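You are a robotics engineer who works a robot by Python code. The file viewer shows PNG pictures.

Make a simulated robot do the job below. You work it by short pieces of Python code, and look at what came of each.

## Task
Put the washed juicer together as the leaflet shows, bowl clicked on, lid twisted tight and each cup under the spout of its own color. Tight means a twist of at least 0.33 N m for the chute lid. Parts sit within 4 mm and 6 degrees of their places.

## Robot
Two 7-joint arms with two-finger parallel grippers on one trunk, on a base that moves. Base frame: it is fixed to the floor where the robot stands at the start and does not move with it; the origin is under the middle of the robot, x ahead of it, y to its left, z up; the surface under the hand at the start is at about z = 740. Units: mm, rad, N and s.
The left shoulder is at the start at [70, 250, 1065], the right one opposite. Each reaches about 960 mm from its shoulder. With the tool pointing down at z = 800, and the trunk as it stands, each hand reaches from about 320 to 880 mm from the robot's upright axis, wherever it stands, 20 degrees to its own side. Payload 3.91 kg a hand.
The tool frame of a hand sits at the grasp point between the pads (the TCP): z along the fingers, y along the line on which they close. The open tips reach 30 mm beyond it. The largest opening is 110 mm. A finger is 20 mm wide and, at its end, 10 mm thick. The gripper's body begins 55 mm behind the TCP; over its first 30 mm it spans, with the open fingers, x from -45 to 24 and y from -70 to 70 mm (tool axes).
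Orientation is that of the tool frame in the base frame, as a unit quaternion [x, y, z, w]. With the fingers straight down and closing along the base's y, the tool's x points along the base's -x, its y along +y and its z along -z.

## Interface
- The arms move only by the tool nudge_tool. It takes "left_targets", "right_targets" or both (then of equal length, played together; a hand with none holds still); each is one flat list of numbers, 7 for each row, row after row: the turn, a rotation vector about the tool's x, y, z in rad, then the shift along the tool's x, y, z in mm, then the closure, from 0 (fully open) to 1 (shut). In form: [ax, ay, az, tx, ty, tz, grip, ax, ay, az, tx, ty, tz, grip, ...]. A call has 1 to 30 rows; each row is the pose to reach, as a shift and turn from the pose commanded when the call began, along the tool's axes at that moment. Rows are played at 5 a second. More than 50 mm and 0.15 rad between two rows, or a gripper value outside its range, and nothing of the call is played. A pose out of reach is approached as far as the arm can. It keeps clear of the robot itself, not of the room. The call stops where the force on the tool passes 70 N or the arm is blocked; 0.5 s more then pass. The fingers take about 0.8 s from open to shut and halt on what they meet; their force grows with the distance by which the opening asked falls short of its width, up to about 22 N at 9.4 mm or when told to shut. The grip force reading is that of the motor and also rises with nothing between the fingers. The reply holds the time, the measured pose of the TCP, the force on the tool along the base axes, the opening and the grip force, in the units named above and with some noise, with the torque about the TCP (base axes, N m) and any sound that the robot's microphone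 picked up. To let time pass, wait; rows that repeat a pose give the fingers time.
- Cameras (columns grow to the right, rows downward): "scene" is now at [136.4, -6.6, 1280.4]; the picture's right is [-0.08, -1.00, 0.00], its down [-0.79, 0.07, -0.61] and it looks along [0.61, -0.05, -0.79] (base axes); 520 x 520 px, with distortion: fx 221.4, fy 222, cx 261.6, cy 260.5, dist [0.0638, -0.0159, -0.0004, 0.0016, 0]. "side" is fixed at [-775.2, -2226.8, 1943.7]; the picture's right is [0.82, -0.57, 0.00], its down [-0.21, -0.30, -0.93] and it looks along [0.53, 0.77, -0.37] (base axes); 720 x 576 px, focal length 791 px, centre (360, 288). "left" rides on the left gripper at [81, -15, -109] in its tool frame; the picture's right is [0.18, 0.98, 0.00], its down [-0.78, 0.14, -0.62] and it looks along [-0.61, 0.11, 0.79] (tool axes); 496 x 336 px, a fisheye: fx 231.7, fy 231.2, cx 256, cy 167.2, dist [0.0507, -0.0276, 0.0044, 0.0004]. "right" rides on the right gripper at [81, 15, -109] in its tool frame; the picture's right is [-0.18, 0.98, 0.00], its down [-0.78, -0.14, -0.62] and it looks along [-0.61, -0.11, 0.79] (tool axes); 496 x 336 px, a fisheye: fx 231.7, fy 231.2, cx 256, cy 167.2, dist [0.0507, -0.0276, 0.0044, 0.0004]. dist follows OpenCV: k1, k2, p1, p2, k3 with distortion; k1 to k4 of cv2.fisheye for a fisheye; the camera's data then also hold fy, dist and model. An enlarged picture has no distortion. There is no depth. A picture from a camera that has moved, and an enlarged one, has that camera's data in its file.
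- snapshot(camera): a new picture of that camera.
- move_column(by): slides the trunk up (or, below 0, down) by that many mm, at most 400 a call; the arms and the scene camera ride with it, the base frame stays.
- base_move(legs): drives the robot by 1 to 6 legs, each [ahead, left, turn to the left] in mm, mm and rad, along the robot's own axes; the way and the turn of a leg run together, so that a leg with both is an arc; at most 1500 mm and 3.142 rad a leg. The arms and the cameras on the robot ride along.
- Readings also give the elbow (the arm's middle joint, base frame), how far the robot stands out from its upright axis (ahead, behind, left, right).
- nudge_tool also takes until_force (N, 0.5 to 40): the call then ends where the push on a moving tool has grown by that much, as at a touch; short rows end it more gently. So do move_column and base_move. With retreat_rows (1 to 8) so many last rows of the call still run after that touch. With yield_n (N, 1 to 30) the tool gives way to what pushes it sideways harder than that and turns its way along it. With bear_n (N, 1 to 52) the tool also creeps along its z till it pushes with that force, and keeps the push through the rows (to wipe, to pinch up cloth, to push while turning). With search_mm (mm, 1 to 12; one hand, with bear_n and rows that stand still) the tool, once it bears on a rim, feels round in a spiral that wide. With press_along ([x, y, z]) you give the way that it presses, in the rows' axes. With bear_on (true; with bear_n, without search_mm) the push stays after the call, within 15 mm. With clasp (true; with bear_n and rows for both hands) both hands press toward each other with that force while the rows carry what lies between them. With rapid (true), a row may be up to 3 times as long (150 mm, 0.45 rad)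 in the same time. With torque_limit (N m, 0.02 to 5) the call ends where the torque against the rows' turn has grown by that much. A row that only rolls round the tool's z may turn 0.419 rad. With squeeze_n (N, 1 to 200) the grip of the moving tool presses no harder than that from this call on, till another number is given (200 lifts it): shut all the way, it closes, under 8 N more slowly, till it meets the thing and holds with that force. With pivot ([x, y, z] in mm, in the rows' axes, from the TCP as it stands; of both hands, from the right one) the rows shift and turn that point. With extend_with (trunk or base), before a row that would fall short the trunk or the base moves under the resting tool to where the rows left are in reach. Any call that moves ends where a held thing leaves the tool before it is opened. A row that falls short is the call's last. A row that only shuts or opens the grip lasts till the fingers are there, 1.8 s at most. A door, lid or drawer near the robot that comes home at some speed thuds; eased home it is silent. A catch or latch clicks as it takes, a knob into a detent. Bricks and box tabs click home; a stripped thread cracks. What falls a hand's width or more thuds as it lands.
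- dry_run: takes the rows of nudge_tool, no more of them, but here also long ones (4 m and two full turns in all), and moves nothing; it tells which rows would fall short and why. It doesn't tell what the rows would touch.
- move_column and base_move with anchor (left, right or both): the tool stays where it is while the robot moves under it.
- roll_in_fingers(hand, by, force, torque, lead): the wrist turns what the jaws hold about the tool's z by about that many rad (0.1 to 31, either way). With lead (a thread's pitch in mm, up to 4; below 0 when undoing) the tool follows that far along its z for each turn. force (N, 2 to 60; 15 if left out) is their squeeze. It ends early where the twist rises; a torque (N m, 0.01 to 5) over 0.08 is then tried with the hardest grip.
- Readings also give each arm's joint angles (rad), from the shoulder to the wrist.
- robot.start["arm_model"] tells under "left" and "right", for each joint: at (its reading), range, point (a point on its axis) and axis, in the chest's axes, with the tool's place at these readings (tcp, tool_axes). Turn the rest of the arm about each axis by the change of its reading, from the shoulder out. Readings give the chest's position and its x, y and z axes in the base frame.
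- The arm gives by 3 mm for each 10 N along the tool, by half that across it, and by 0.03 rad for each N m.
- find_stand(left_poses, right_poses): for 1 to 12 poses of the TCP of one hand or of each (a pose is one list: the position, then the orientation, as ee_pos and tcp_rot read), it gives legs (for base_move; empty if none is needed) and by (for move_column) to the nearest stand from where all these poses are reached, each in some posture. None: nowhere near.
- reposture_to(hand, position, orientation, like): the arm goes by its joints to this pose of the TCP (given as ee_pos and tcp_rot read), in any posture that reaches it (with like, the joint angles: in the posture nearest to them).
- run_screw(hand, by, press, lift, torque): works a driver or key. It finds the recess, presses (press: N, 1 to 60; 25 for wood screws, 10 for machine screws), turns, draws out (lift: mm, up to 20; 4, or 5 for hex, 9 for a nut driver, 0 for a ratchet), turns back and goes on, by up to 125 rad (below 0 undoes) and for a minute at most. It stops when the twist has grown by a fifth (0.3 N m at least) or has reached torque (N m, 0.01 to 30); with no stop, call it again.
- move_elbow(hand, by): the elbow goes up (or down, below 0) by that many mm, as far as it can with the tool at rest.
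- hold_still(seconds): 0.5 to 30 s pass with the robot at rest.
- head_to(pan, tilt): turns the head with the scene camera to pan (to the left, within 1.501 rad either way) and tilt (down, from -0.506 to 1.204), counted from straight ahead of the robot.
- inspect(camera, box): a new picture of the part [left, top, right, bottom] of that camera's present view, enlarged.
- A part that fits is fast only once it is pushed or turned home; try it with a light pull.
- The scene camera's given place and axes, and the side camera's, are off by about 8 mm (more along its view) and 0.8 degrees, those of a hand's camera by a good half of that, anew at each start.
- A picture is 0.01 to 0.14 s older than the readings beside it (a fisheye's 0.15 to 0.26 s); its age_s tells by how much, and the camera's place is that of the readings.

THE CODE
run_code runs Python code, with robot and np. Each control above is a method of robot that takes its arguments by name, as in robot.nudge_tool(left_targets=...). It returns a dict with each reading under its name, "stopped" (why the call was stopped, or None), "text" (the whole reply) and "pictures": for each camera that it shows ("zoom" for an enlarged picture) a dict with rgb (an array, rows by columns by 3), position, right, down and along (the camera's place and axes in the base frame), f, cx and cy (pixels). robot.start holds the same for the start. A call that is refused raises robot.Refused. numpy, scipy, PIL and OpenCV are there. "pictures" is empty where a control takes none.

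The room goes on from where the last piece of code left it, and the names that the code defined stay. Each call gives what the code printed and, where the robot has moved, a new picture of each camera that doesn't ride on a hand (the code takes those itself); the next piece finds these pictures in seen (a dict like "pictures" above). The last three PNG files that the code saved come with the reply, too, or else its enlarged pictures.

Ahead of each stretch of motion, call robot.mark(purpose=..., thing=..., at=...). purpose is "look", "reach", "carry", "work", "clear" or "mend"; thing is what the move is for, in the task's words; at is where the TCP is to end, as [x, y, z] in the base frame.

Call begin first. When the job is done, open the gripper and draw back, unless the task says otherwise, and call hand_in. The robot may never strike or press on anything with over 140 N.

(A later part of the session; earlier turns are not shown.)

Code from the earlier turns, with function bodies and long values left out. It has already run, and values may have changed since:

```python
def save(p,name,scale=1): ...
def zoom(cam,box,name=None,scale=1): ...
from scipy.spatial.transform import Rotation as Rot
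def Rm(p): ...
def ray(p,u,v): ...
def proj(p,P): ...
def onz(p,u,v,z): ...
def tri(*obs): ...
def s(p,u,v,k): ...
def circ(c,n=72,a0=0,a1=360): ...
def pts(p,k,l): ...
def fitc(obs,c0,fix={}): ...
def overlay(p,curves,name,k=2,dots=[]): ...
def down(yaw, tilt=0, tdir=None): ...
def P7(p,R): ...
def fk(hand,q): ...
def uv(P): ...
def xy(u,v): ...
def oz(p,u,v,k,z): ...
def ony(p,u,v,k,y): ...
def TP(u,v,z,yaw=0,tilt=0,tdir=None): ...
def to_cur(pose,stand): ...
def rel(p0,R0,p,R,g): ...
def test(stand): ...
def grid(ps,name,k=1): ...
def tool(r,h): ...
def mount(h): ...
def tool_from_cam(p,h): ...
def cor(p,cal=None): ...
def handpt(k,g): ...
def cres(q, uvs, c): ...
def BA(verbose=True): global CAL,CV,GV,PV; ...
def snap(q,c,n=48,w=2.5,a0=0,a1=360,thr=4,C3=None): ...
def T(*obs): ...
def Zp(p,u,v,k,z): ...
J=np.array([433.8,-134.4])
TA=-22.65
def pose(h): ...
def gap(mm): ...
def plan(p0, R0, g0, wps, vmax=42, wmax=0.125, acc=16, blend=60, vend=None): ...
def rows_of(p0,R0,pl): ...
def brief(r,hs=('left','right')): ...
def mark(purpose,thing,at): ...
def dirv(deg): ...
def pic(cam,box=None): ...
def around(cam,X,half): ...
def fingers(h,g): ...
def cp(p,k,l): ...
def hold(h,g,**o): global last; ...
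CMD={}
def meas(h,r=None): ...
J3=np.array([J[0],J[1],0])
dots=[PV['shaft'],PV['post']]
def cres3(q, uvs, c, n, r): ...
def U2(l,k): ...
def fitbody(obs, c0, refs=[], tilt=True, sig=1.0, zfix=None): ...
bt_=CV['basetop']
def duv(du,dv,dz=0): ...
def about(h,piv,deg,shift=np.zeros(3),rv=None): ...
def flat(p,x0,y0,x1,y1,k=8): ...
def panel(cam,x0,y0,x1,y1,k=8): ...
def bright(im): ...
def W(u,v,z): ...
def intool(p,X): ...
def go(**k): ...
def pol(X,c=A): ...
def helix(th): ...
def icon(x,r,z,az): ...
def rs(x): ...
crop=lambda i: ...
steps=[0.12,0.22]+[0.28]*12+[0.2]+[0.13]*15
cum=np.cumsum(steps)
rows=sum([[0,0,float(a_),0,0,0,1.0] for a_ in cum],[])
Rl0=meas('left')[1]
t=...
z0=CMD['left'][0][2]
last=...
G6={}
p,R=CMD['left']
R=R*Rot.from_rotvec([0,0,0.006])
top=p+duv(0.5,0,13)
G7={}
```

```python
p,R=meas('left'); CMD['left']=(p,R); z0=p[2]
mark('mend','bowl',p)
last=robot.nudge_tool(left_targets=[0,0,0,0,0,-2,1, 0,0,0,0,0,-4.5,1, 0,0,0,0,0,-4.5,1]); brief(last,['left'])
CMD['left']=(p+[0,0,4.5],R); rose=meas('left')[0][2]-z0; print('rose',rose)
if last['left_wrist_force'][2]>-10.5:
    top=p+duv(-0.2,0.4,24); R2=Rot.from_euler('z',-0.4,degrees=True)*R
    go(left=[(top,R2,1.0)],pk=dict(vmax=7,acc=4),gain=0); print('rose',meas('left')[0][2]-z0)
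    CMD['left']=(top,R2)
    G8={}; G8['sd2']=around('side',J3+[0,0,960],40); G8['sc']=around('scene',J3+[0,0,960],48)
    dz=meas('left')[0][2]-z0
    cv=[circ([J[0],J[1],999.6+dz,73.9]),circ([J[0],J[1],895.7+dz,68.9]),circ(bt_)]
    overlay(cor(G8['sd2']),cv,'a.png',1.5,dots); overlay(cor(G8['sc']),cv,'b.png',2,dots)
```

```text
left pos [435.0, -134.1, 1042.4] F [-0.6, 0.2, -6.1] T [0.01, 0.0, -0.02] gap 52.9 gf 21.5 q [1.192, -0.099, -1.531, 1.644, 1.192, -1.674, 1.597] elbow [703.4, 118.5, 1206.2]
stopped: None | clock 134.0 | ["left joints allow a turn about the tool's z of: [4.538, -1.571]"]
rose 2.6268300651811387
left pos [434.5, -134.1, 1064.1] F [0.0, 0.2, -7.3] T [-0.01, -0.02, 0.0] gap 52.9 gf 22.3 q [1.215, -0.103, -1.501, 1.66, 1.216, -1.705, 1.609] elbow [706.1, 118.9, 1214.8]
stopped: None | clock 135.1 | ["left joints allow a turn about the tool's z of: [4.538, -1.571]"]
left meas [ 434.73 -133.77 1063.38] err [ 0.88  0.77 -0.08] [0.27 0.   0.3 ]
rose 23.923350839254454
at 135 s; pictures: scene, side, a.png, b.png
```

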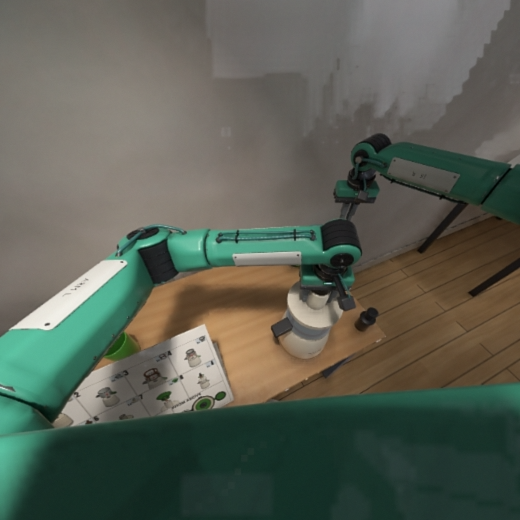

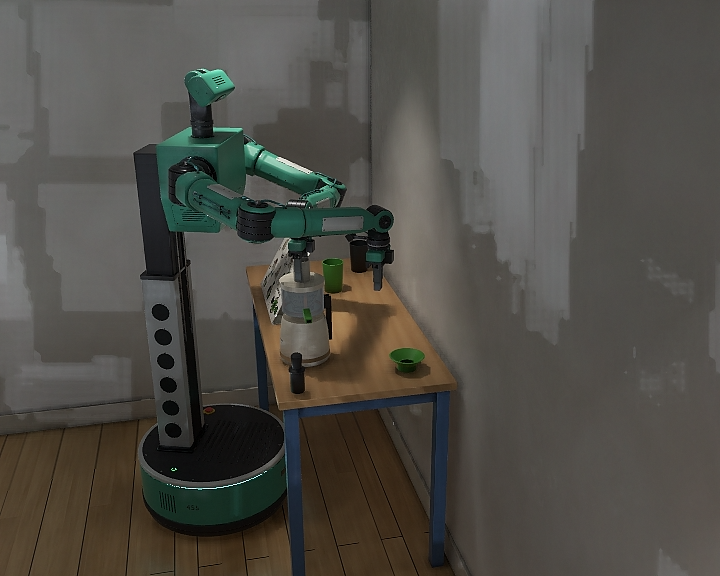

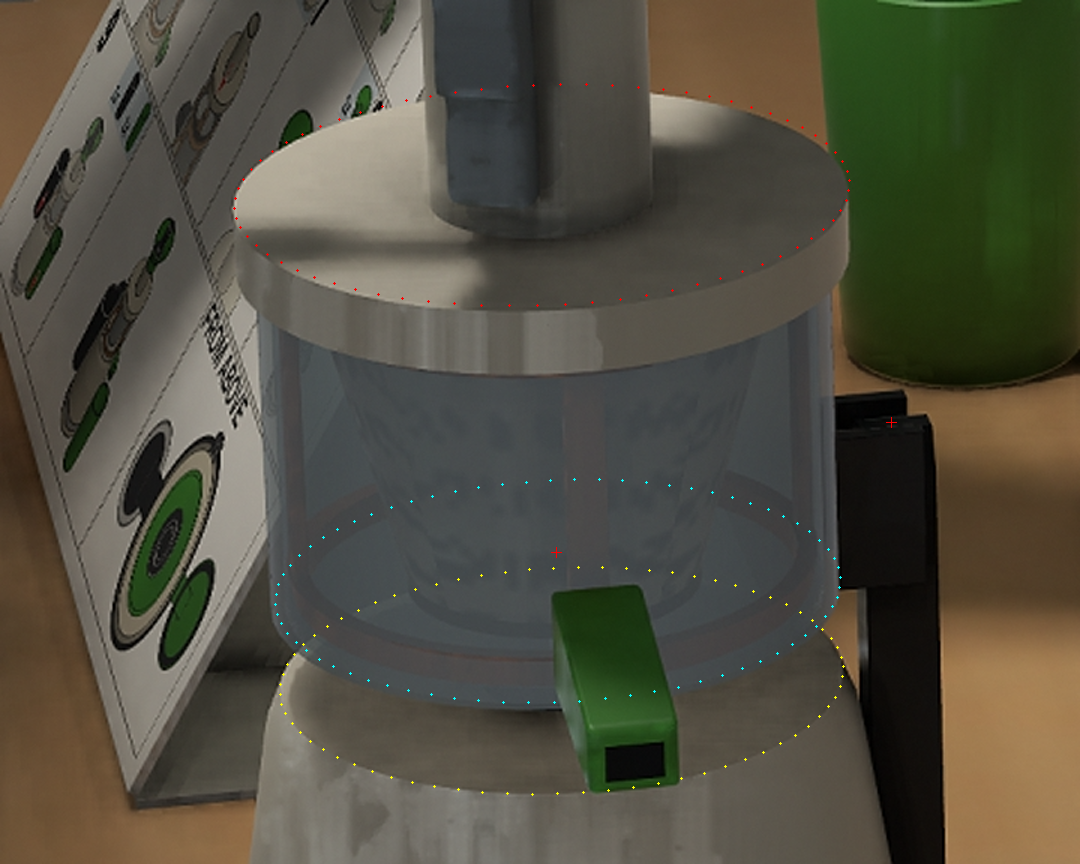

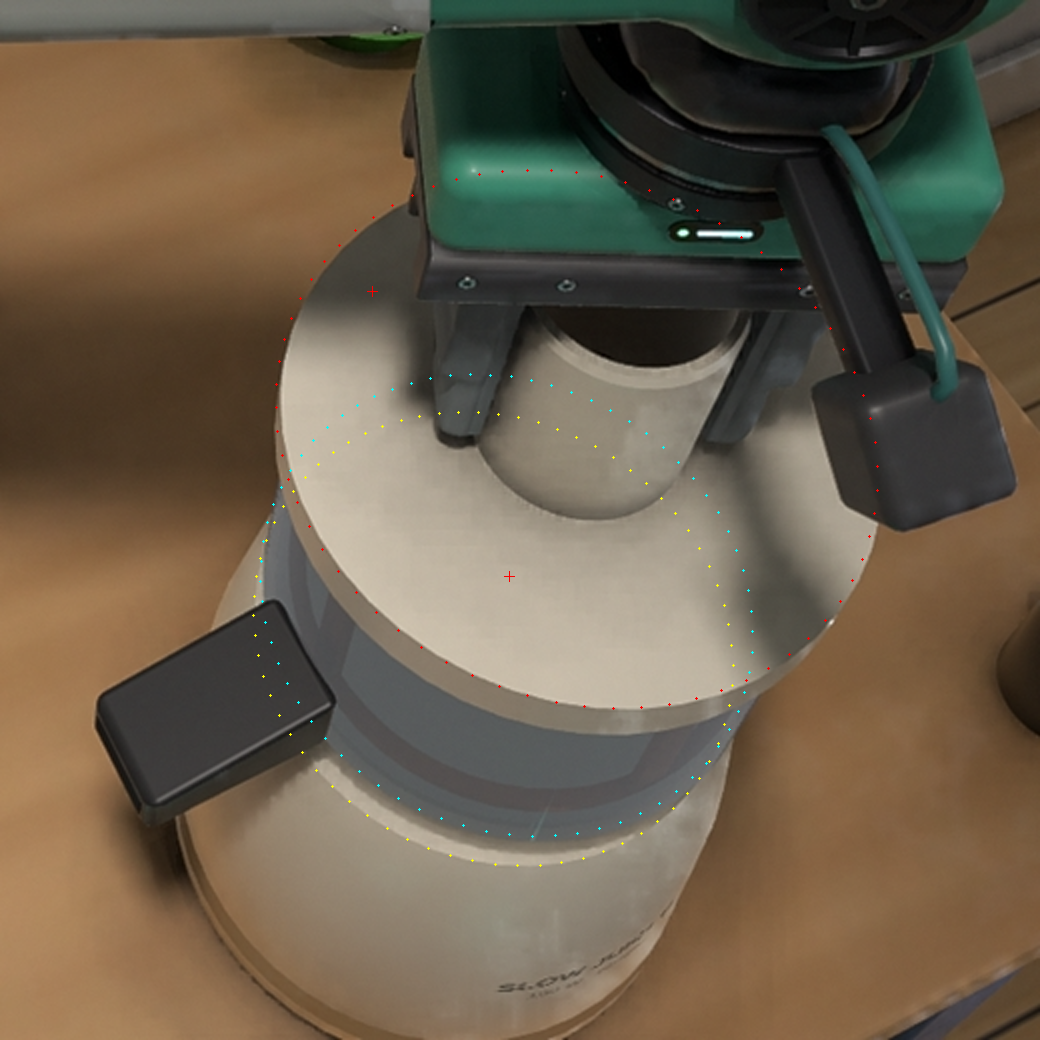

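```python
p,R=CMD['left']
mark('mend','bowl',J3+[0,0,1039.5])
p1=p+duv(0.5,0,-12)
go(left=[(p1,R,1.0,0),(p1+[0,0,-26],R,1.0)],opts=dict(until_force=32),pk=dict(vmax=2.8,acc=2,vend=3),gain=0)
print('now',meas('left')[0][2]-z0)
G9={}; G9['sd2']=around('side',J3+[0,0,960],40)
overlay(cor(G9['sd2']),[circ([J[0],J[1],999.6,73.9]),circ(bt_)],'a.png',1.5,dots)
```

```text
left pos [435.6, -134.0, 1041.0] F [0.0, -0.1, -3.0] T [-0.01, 0.01, 0.04] gap 52.9 gf 22.3 q [1.183, -0.099, -1.525, 1.639, 1.182, -1.679, 1.593] elbow [703.1, 122.1, 1203.0]
stopped: stopped in row 14 (left hand): the force on the tool changed by as much as was asked; the commanded pose now lies on the row's line, as far along as the tool got | clock 138.7 | ["left joints allow a turn about the tool's z of: [4.538, -1.571]", "stopped in row 14 (left hand): the force on the tool changed by as much as was asked; the commanded pose now lies on the row's line, as far along as the tool got"]
left meas [ 435.47 -134.27 1040.21] err [ 1.16  0.46 14.75] [ 0.21 -0.09  0.31]
now 0.7530543718753506
at 139 s; pictures: scene, side, a.png
```

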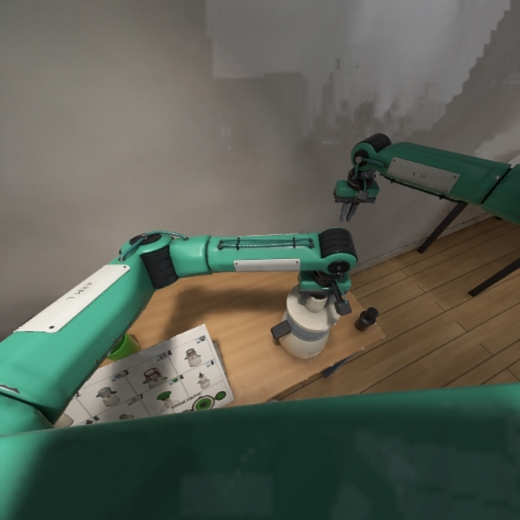

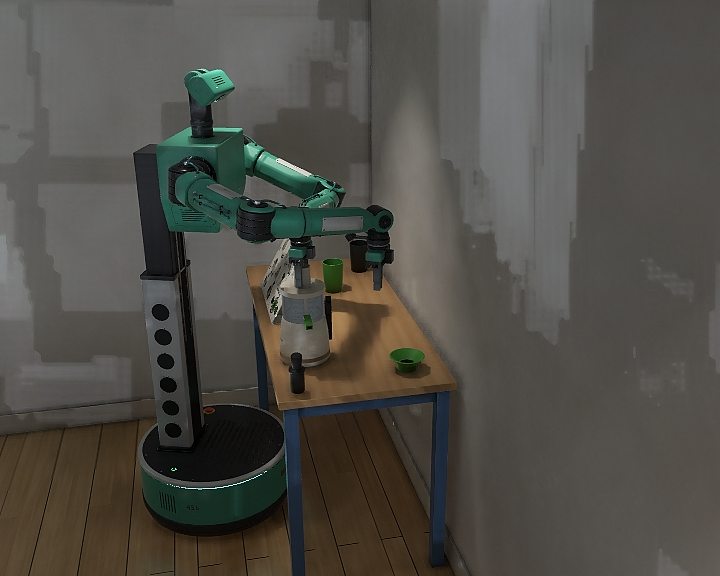

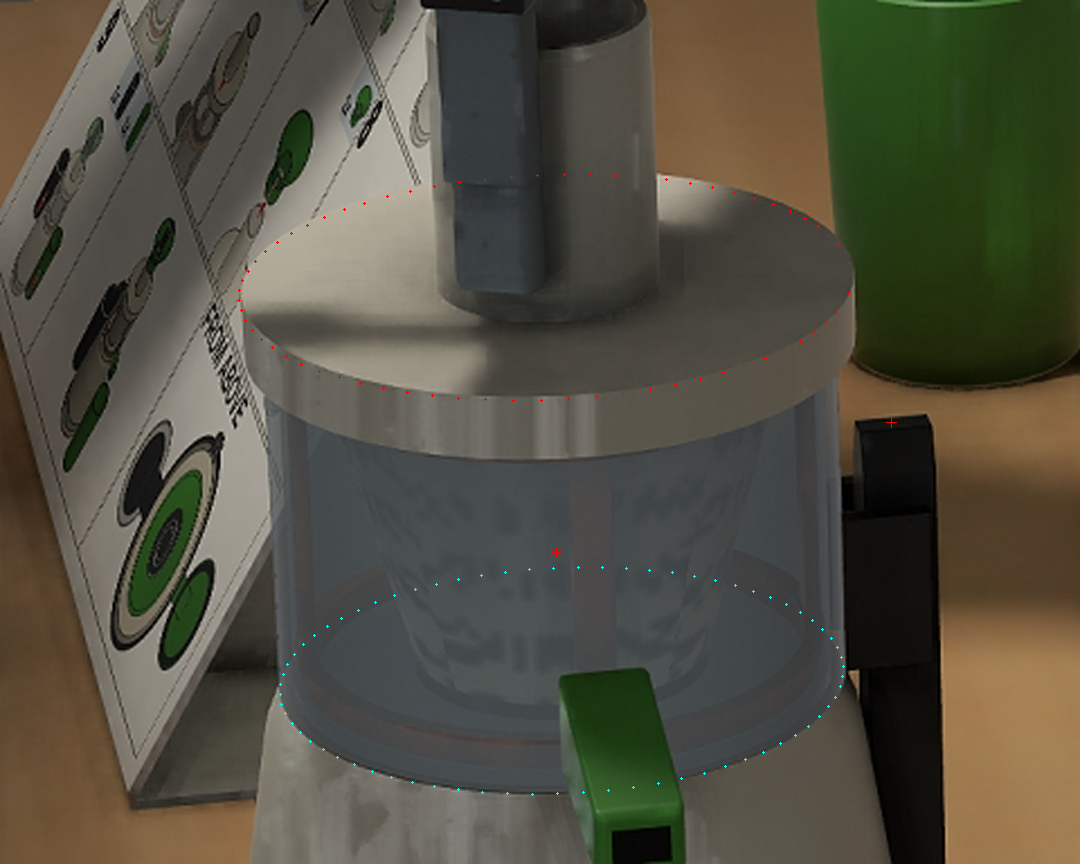

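```python
mark('mend','bowl',J3+[0,0,1039.5])
last=robot.nudge_tool(left_targets=[0,0,0,0,0,0,1]*8,bear_n=32); brief(last,['left']); print(last['text'])
print('now',meas('left')[0][2]-z0)
H1={}; H1['sd2']=around('side',J3+[0,0,960],40)
overlay(cor(H1['sd2']),[circ([J[0],J[1],999.6,73.9]),circ(bt_)],'a.png',1.5,dots)
```

```text
left pos [435.4, -133.9, 1039.6] F [2.2, 3.9, 25.7] T [0.09, 0.1, 0.05] gap 52.8 gf 21.2 q [1.178, -0.099, -1.525, 1.634, 1.176, -1.674, 1.587] elbow [699.8, 122.6, 1201.2]
stopped: None | clock 140.6 | ["left joints allow a turn about the tool's z of: [4.538, -1.571]"]
clock: 140.6
left_ee_pos: [435.4, -133.9, 1039.6]
left_tcp_rot: [0.413, 0.911, -0.001, 0.002]
left_wrist_force: [2.2, 3.9, 25.7]
left_mean force: [1.92, 2.59, 20.11]
left_ft_torque: [0.09, 0.1, 0.05]
left_finger_gap: 52.8
left_finger_force: 21.2
left_joint angles: [1.178, -0.099, -1.525, 1.634, 1.176, -1.674, 1.587]
left_elbow: [699.8, 122.6, 1201.2]
right_ee_pos: [528.6, -424.8, 1091.2]
right_tcp_rot: [0.424, 0.906, -0.002, -0.003]
right_wrist_force: [0.2, -0.9, 0.1]
right_mean force: [-0.03, -0.07, -0.02]
right_ft_torque: [0.0, -0.04, -0.02]
right_finger_gap: 10.2
right_finger_force: 0.1
right_joint angles: [1.478, 0.806, -1.602, 1.417, -1.623, 1.471, -2.386]
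right_elbow: [163.6, -357.2, 1324.8]
left joints allow a turn about the tool's z of: [4.538, -1.571]
trunk travel left (down, up): [-786.0, 154.0]
robot x, y, heading: [249.3, 276.0, -0.734]
stands out: [730.0, 290.0, 314.0, 599.0]
chest position: [252.7, 271.0, 1351.5]
chest axes: [[0.7415, -0.6709, -0.0026], [0.6709, 0.7415, 0.0006], [0.0016, -0.0022, 1.0]]
head pan, tilt: [-0.086, 0.908]
now -0.3063230322891286
at 141 s; pictures: scene, side, a.png
```

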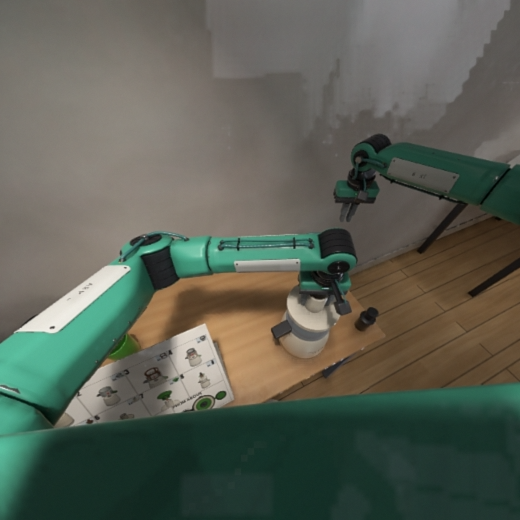

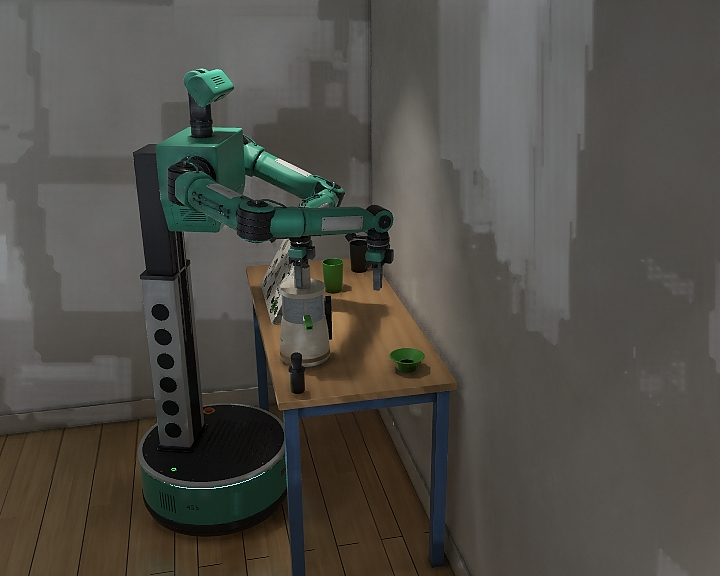

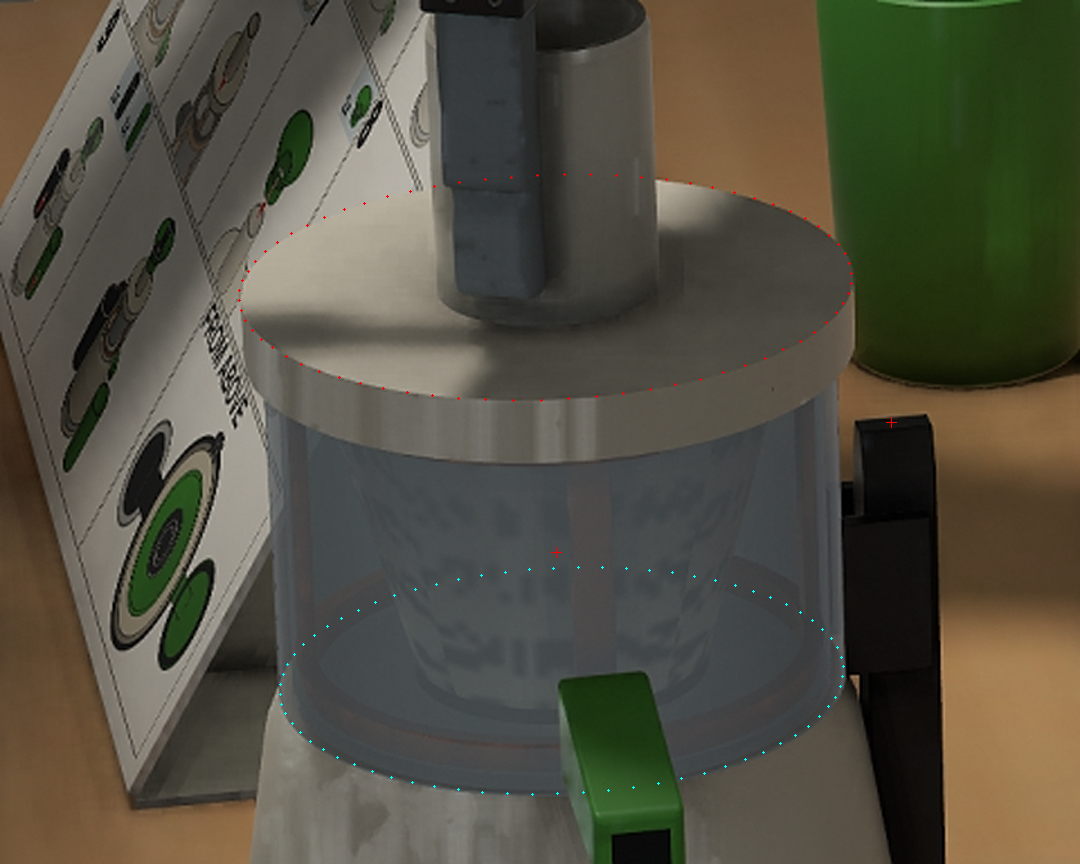

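```python
z0=meas('left')[0][2]
mark('mend','bowl',J3+[0,0,1042])
last=robot.nudge_tool(left_targets=[0,0,0,0,0,-1.5,1, 0,0,0,0,0,-3,1, 0,0,0,0,0,-3,1, 0,0,0,0,0,-3,1]); brief(last,['left']); print(last.get('left_mean force'))
print('rose',meas('left')[0][2]-z0)
H2={}; H2['sd2']=around('side',J3+[0,0,960],40)
overlay(cor(H2['sd2']),[circ([J[0],J[1],999.6,73.9]),circ(bt_)],'a.png',1.5,dots)
```

```text
left pos [435.4, -133.9, 1039.6] F [1.4, 2.8, 17.8] T [0.01, 0.05, -0.06] gap 52.8 gf 21.4 q [1.178, -0.099, -1.525, 1.635, 1.176, -1.676, 1.588] elbow [702.1, 121.0, 1197.0]
stopped: None | clock 141.5 | ["left joints allow a turn about the tool's z of: [4.538, -1.571]"]
[1.36, 3.33, 18.23]
rose 3.162563189107459e-07
at 142 s; pictures: scene, side, a.png
```

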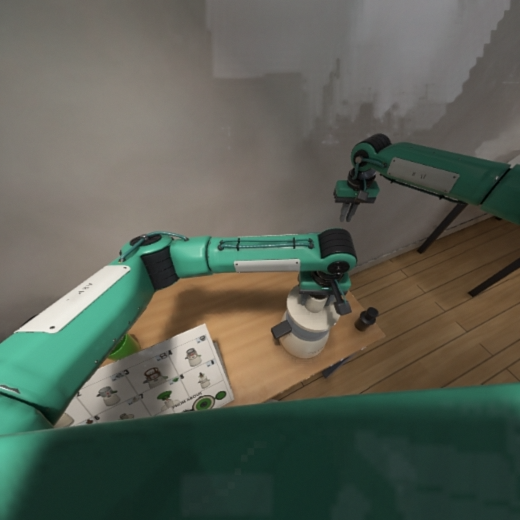

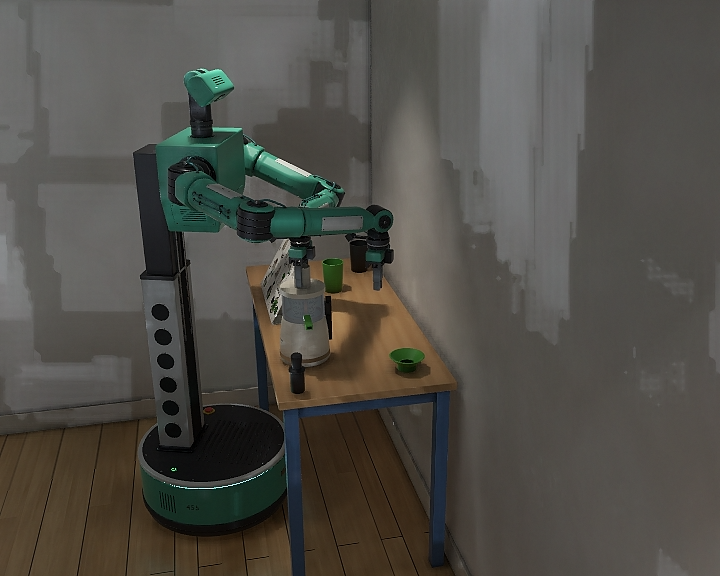

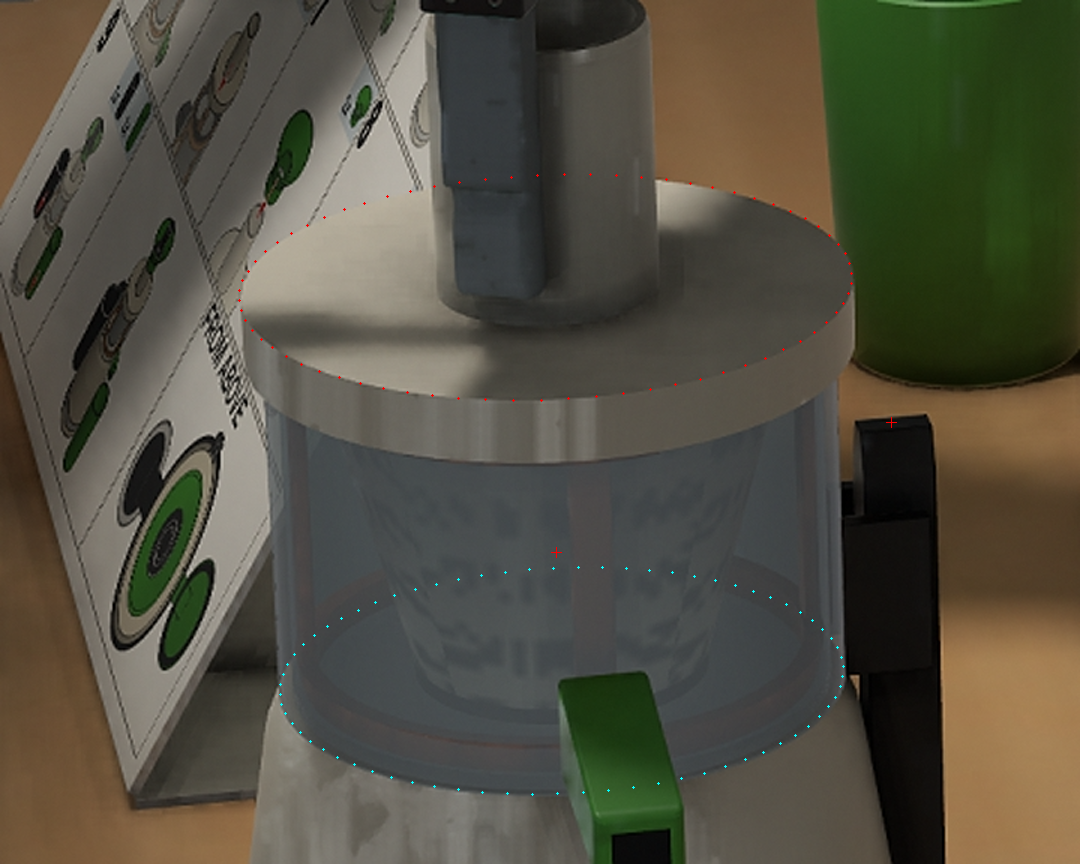

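```python
last=robot.nudge_tool(left_targets=[0,0,0,0,0,-4,1, 0,0,0,0,0,-8,1, 0,0,0,0,0,-10,1, 0,0,0,0,0,-11,1, 0,0,0,0,0,-11,1, 0,0,0,0,0,-11,1]); brief(last,['left']); print(last.get('left_mean force'))
print('rose',meas('left')[0][2]-z0)
H2['sd3']=around('side',J3+[0,0,960],40)
overlay(cor(H2['sd3']),[circ([J[0],J[1],999.6,73.9]),circ(bt_)],'a.png',1.5,dots)
```

```text
left pos [434.2, -134.3, 1041.0] F [-0.2, 0.0, -5.8] T [0.03, 0.04, 0.01] gap 52.8 gf 21.5 q [1.18, -0.099, -1.522, 1.641, 1.18, -1.682, 1.592] elbow [699.7, 121.2, 1198.2]
stopped: None | clock 143.0 | ["left joints allow a turn about the tool's z of: [4.538, -1.571]"]
[0.29, 0.15, -5.41]
rose 1.3021867285531243
at 143 s; pictures: scene, side, a.png
```

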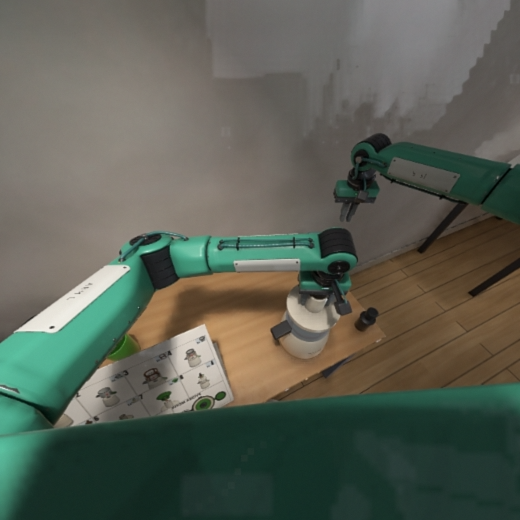

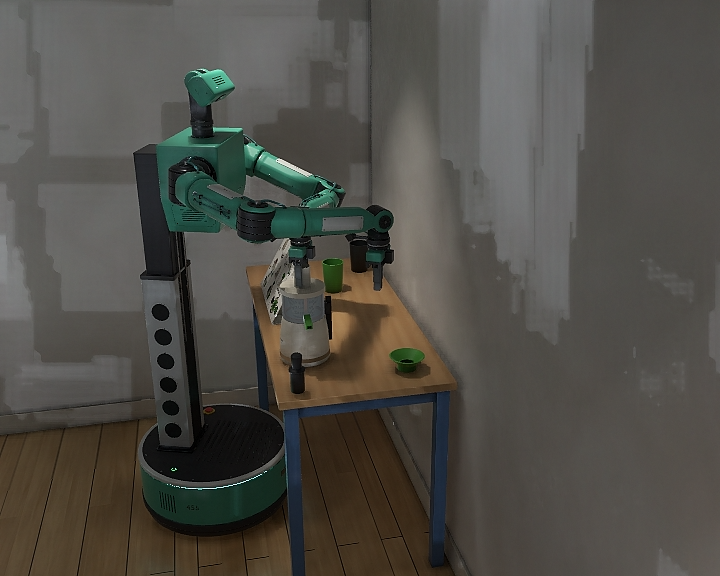

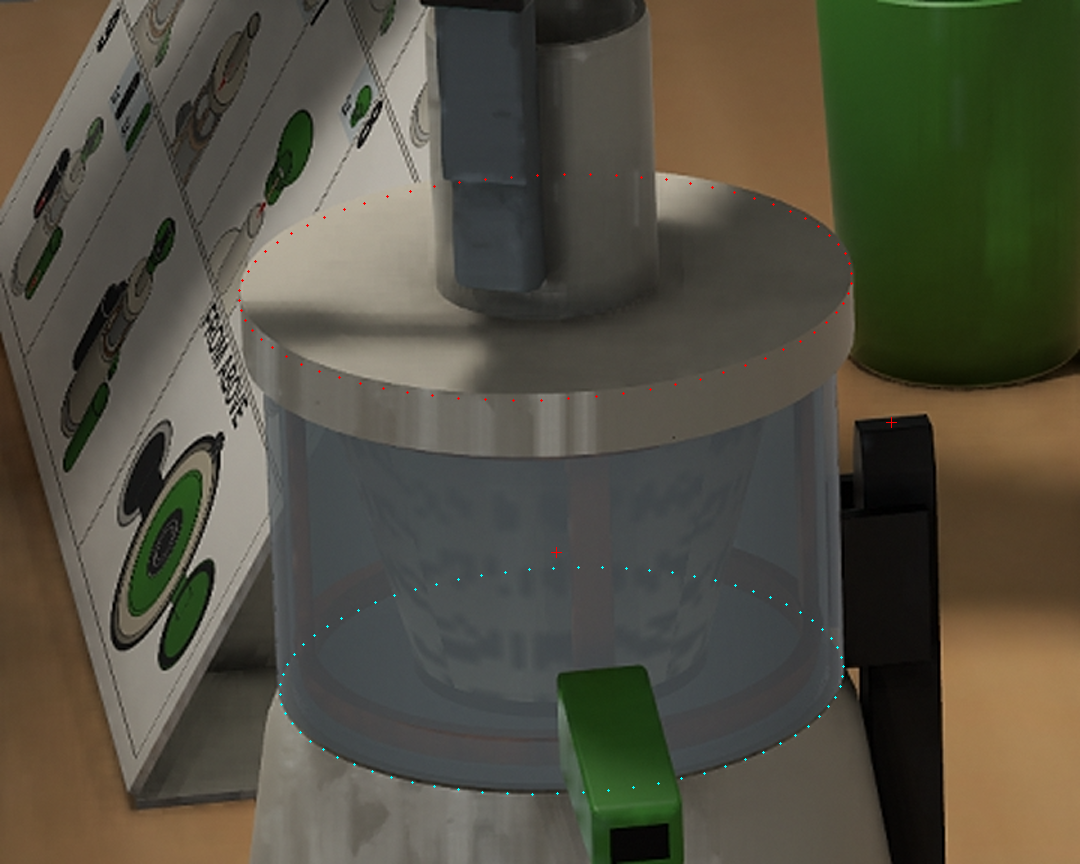

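```python
mark('mend','bowl',J3+[0,0,1039.5])
last=robot.nudge_tool(left_targets=[0,0,0,0,0,3.2,1, 0,0,0,0,0,6.4,1]); brief(last,['left'])
Rp=down(TA,30,TA+90); print(Rp.apply([0,0,1]))
hv=W(0,-99,962)
mark('mend','bowl',W(0,-99,948))
CMD['right']=meas('right')
go(right=[(W(20,-150,1020),Rp,1.0,50),(hv,Rp,1.0)],pk=dict(vend=8))
H3={}; H3['sd']=around('side',W(0,-80,940),40); H3['r']=pic('right',[170,40,400,260])
save(H3['sd'],'a.png',1.5); save(H3['r'],'b.png',2)
```

```text
left pos [434.5, -133.8, 1039.7] F [0.5, 2.1, 6.1] T [-0.15, -0.09, 0.09] gap 52.8 gf 21.6 q [1.176, -0.098, -1.524, 1.639, 1.175, -1.677, 1.588] elbow [703.5, 124.7, 1198.1]
stopped: None | clock 143.7 | ["left joints allow a turn about the tool's z of: [4.538, -1.571]"]
[ 0.19  0.46 -0.87]
right pos [397.4, -223.5, 961.0] F [-0.2, 0.6, 0.0] T [0.02, 0.02, 0.0] gap 0.1 gf 17.4 q [1.075, 1.143, -1.583, 1.932, -1.408, 1.012, -2.864] elbow [16.8, -331.9, 1263.2]
stopped: None | clock 146.2 | ["right joints allow a turn about the tool's z of: [5.934, 0.0]"]
right meas [ 397.75 -224.07  962.08] err [2.07 1.7  0.08] [-0.03  0.18  0.03]
at 146 s; pictures: scene, side, a.png, b.png
```

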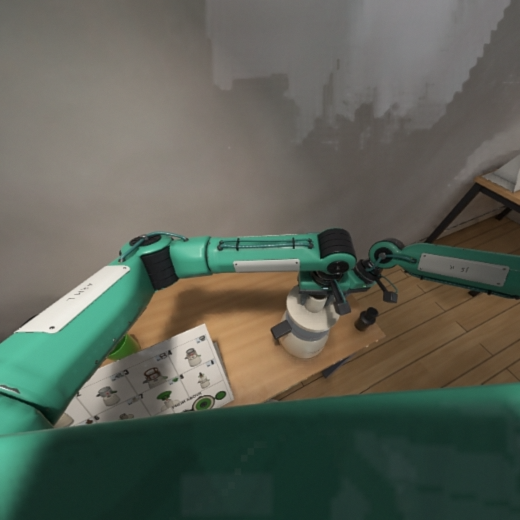

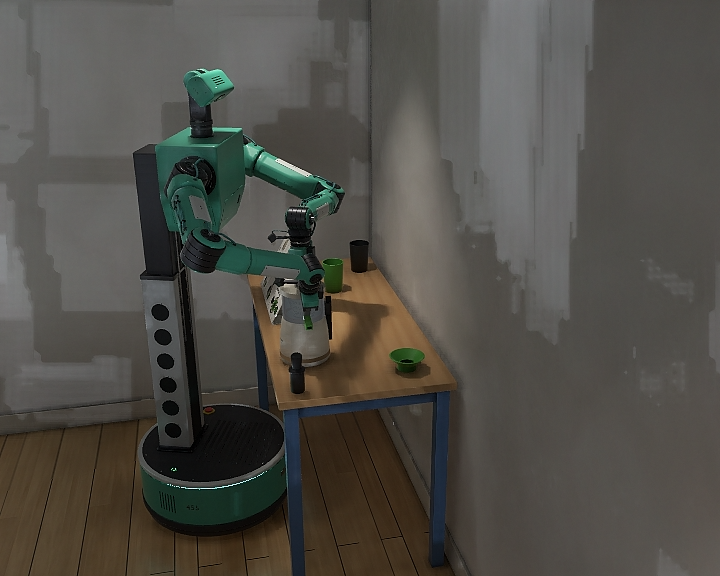

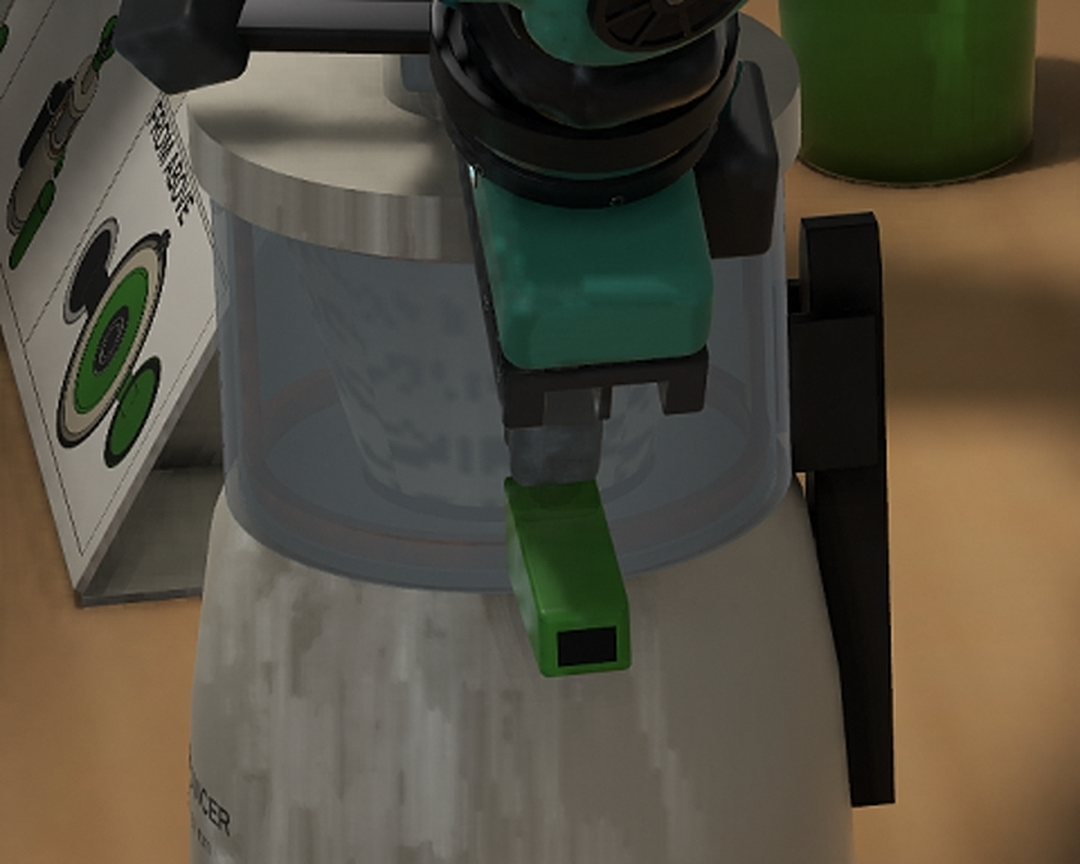

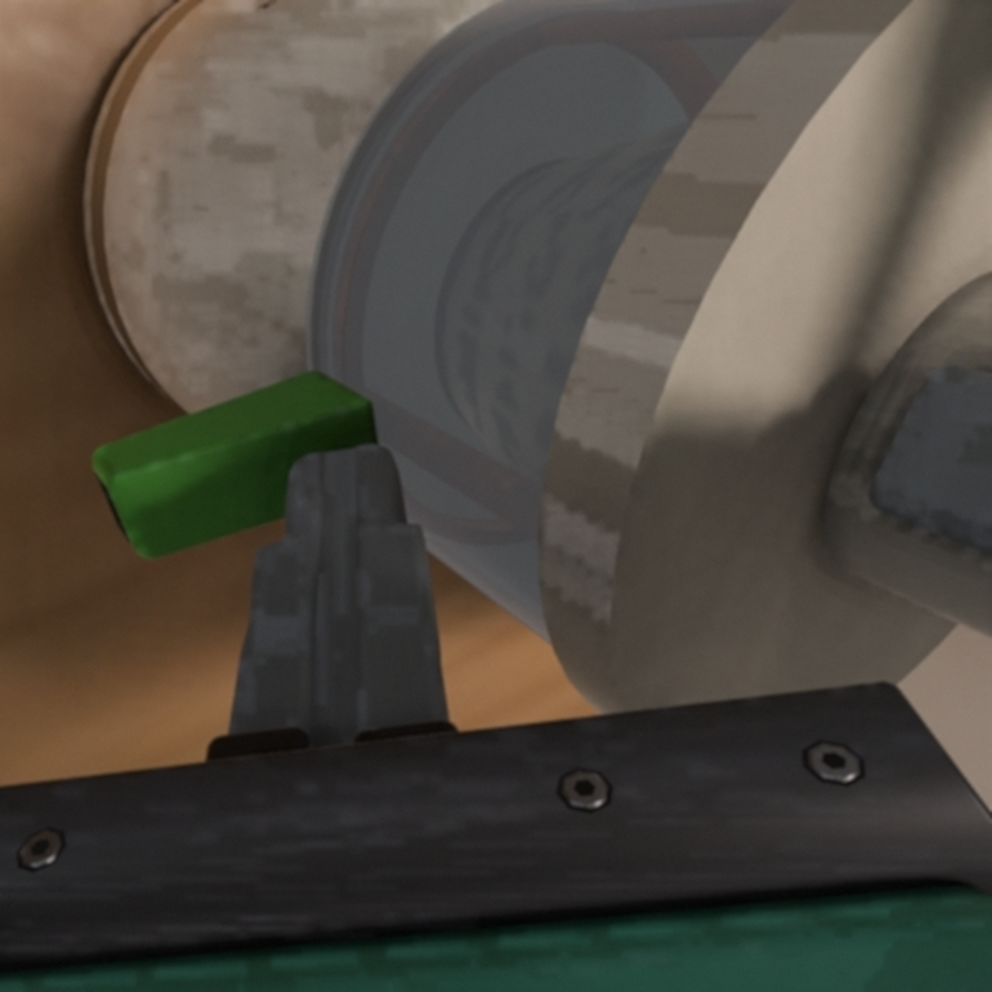

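```python
p,R=CMD['right']
go(right=[(p+duv(-0.7,-1,-10),R,1.0,0),(p+duv(-0.7,-1,-28),R,1.0)],opts=dict(until_force=21),pk=dict(vmax=2.5,acc=3,vend=3),gain=0)
brief(last,['left'])
H4={}; H4['r']=pic('right',[170,40,400,260]); save(H4['r'],'b.png',2)
```

```text
right pos [396.4, -226.6, 952.4] F [-0.5, -0.3, 3.0] T [0.03, 0.02, 0.02] gap 0.1 gf 17.3 q [1.056, 1.136, -1.58, 1.913, -1.408, 1.002, -2.883] elbow [14.2, -327.4, 1259.1]
stopped: stopped in row 9 (right hand): the force on the tool changed by as much as was asked; the commanded pose now lies on the row's line, as far along as the tool got | clock 148.5 | ["right joints allow a turn about the tool's z of: [5.934, 0.0]", "stopped in row 9 (right hand): the force on the tool changed by as much as was asked; the commanded pose now lies on the row's line, as far along as the tool got"]
right meas [ 396.66 -226.24  953.05] err [ 1.29 -0.41 19.02] [ 0.23  0.03 -0.02]
left pos [435.4, -134.7, 1040.1] F [-0.7, 0.2, -3.2] T [0.13, 0.09, 0.04] gap 52.8 gf 21.6 q [1.178, -0.099, -1.52, 1.632, 1.182, -1.682, 1.585] elbow [704.3, 118.9, 1200.1]
stopped: stopped in row 9 (right hand): the force on the tool changed by as much as was asked; the commanded pose now lies on the row's line, as far along as the tool got | clock 148.5 | ["right joints allow a turn about the tool's z of: [5.934, 0.0]", "stopped in row 9 (right hand): the force on the tool changed by as much as was asked; the commanded pose now lies on the row's line, as far along as the tool got"]
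at 148 s; pictures: scene, side, b.png
```

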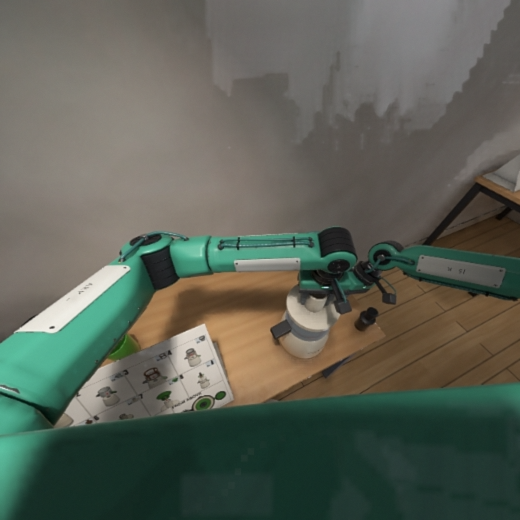

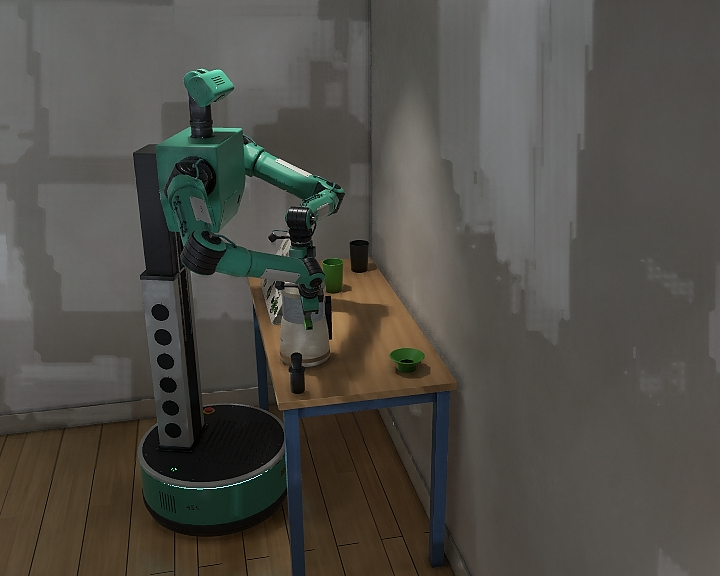

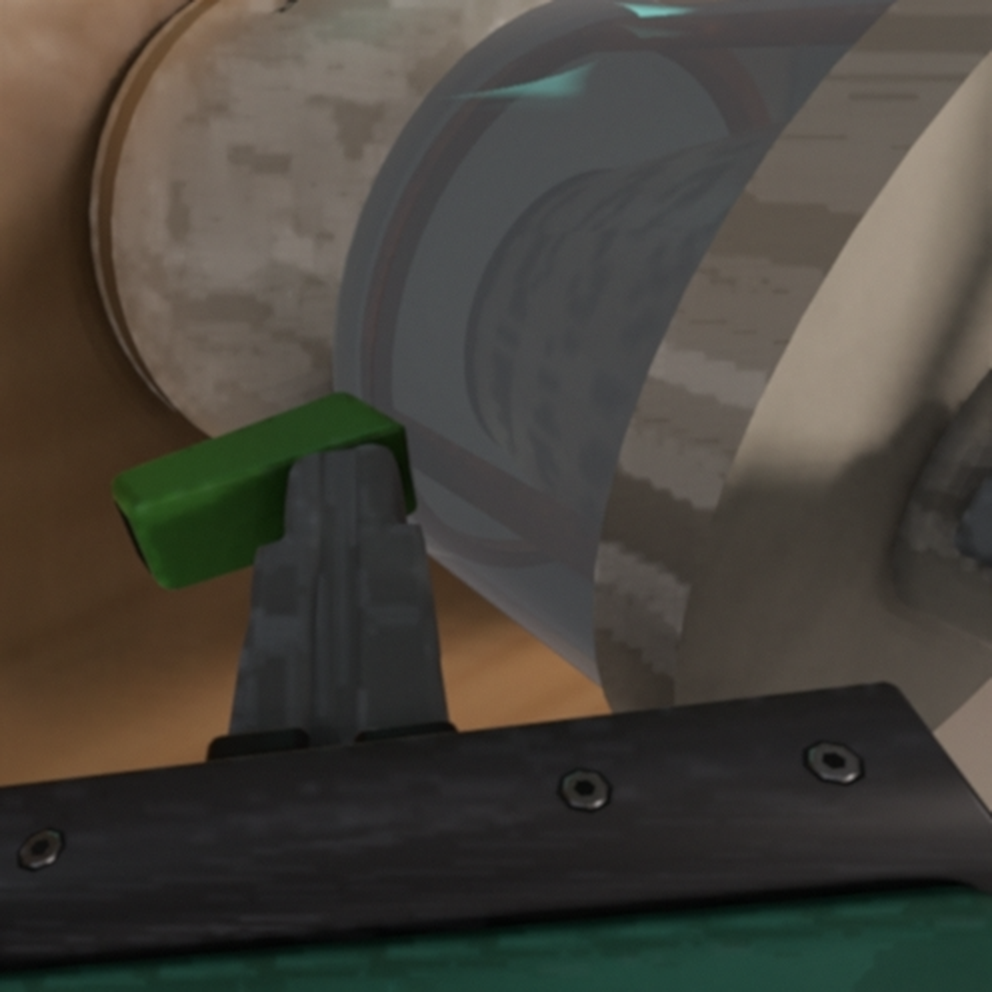

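```python
p,R=CMD['right']
mark('mend','bowl',p+duv(0,-70,15))
go(right=[(p+duv(0,-12,12),R,1.0,8),(p+duv(0,-70,15),R,1.0)])
H5={}; H5['sd0']=around('side',J3+[0,0,960],40); H5['sc0']=around('scene',J3+[0,0,960],48); H5['r0']=pic('right',[250,30,480,260])
p,R=meas('left'); CMD['left']=(p,R); PS=p.copy()
mark('mend','bowl',p+[0,0,70])
go(left=[(p+[0,0,71],R,1.0)],pk=dict(vmax=12,acc=4,vend=5),gain=0)
dz=meas('left')[0][2]-1039.5
H5['sd']=around('side',J3+[0,0,980],44); H5['sc']=around('scene',J3+[0,0,960],48); H5['r']=pic('right',[250,30,480,260])
cv=[circ([J[0],J[1],999.6+dz,73.9]),circ([J[0],J[1],895.7+dz,68.9]),circ(bt_)]
overlay(cor(H5['sd']),cv,'a.png',1.5,dots); overlay(cor(H5['sc']),cv,'b.png',2,dots); overlay(cor(H5['r']),cv,'c.png',2,dots)
```

```text
DRY 4 rows: right hand would fall short: row 4 (row 4: joint 7 at its end (1 is at the shoulder); short by 7.0 mm and 0.0 rad; another posture of the arm reaches the last pose; with extend_with the robot looks for a place from which the rows are in reach)
Traceback (most recent call last):
  File "code75", line 4, in <module>
    go(right=[(p+duv(0,-12,12),R,1.0,8),(p+duv(0,-70,15),R,1.0)])
    ~~^^^^^^^^^^^^^^^^^^^^^^^^^^^^^^^^^^^^^^^^^^^^^^^^^^^^^^^^^^^
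  File "code48", line 5, in go
    if r is None and not k.get('dry'): raise RuntimeError('not in reach, nothing moved')
                                       ^^^^^^^^^^^^^^^^^^^^^^^^^^^^^^^^^^^^^^^^^^^^^^^^^
RuntimeError: not in reach, nothing moved
at 148 s; pictures: scene, side
```

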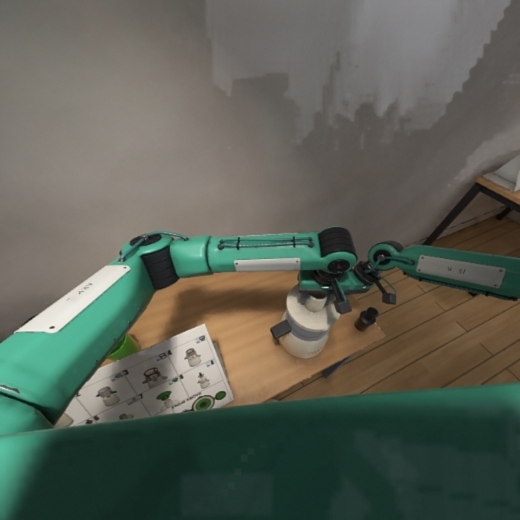

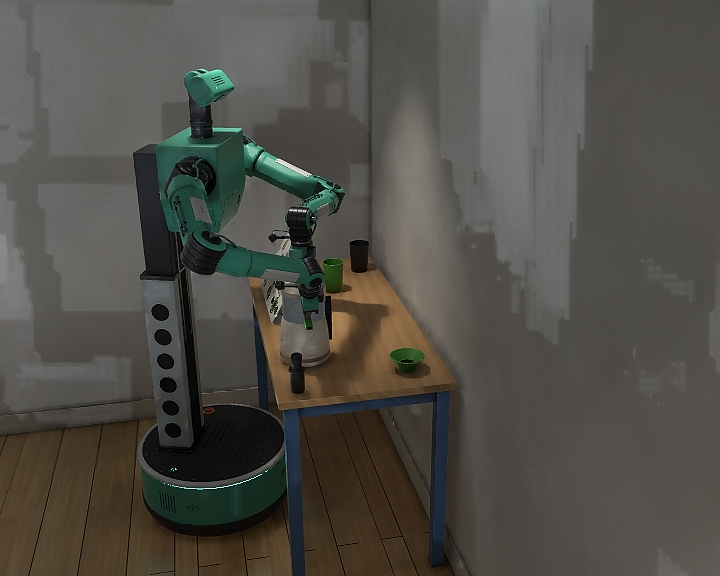

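```python
p,R=CMD['right']; pk_=W(110,-190,1050)
mark('mend','bowl',pk_)
go(right=[(p+duv(3,-16,22),R*Rot.from_rotvec([0,0,0.05]),1.0,15),(pk_,down(-50,10,TA+90),gap(10))])
H5={}; H5['sd0']=around('side',J3+[0,0,960],40); H5['sc0']=around('scene',J3+[0,0,960],48)
p,R=meas('left'); CMD['left']=(p,R); PS=p.copy()
mark('mend','bowl',p+[0,0,70])
go(left=[(p+[0,0,71],R,1.0)],pk=dict(vmax=12,acc=4,vend=5),gain=0)
dz=meas('left')[0][2]-1039.5
H5['sd']=around('side',J3+[0,0,980],44); H5['sc']=around('scene',J3+[0,0,960],48); H5['r']=pic('right')
cv=[circ([J[0],J[1],999.6+dz,73.9]),circ([J[0],J[1],895.7+dz,68.9]),circ(bt_)]
overlay(cor(H5['sd']),cv,'a.png',1.5,dots); overlay(cor(H5['sc']),cv,'b.png',2,dots); overlay(cor(H5['r']),cv,'c.png',2,dots)
```

```text
right pos [461.4, -353.1, 1049.1] F [0.5, 0.0, 0.0] T [0.0, 0.0, -0.02] gap 8.6 gf 0.1 q [1.342, 1.005, -1.55, 1.717, -1.555, 1.351, -2.318] elbow [82.6, -351.1, 1298.7]
stopped: None | clock 150.6 | ["right joints allow a turn about the tool's z of: [5.236, -0.698]"]
right meas [ 461.53 -352.55 1049.34] err [-0.61 -0.44 -0.66] [ 0.17 -0.15  0.15]
left pos [435.8, -135.2, 1109.3] F [-0.5, 0.7, -7.2] T [0.01, 0.02, 0.02] gap 52.8 gf 21.5 q [1.307, -0.108, -1.466, 1.679, 1.316, -1.73, 1.637] elbow [709.9, 109.0, 1251.0]
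stopped: None | clock 152.4 | ["left joints allow a turn about the tool's z of: [4.538, -1.396]"]
left meas [ 435.63 -134.89 1108.72] err [ 0.28 -0.11 -2.07] [-0.11 -0.14 -0.04]
at 152 s; pictures: scene, side, a.png, b.png, c.png
```

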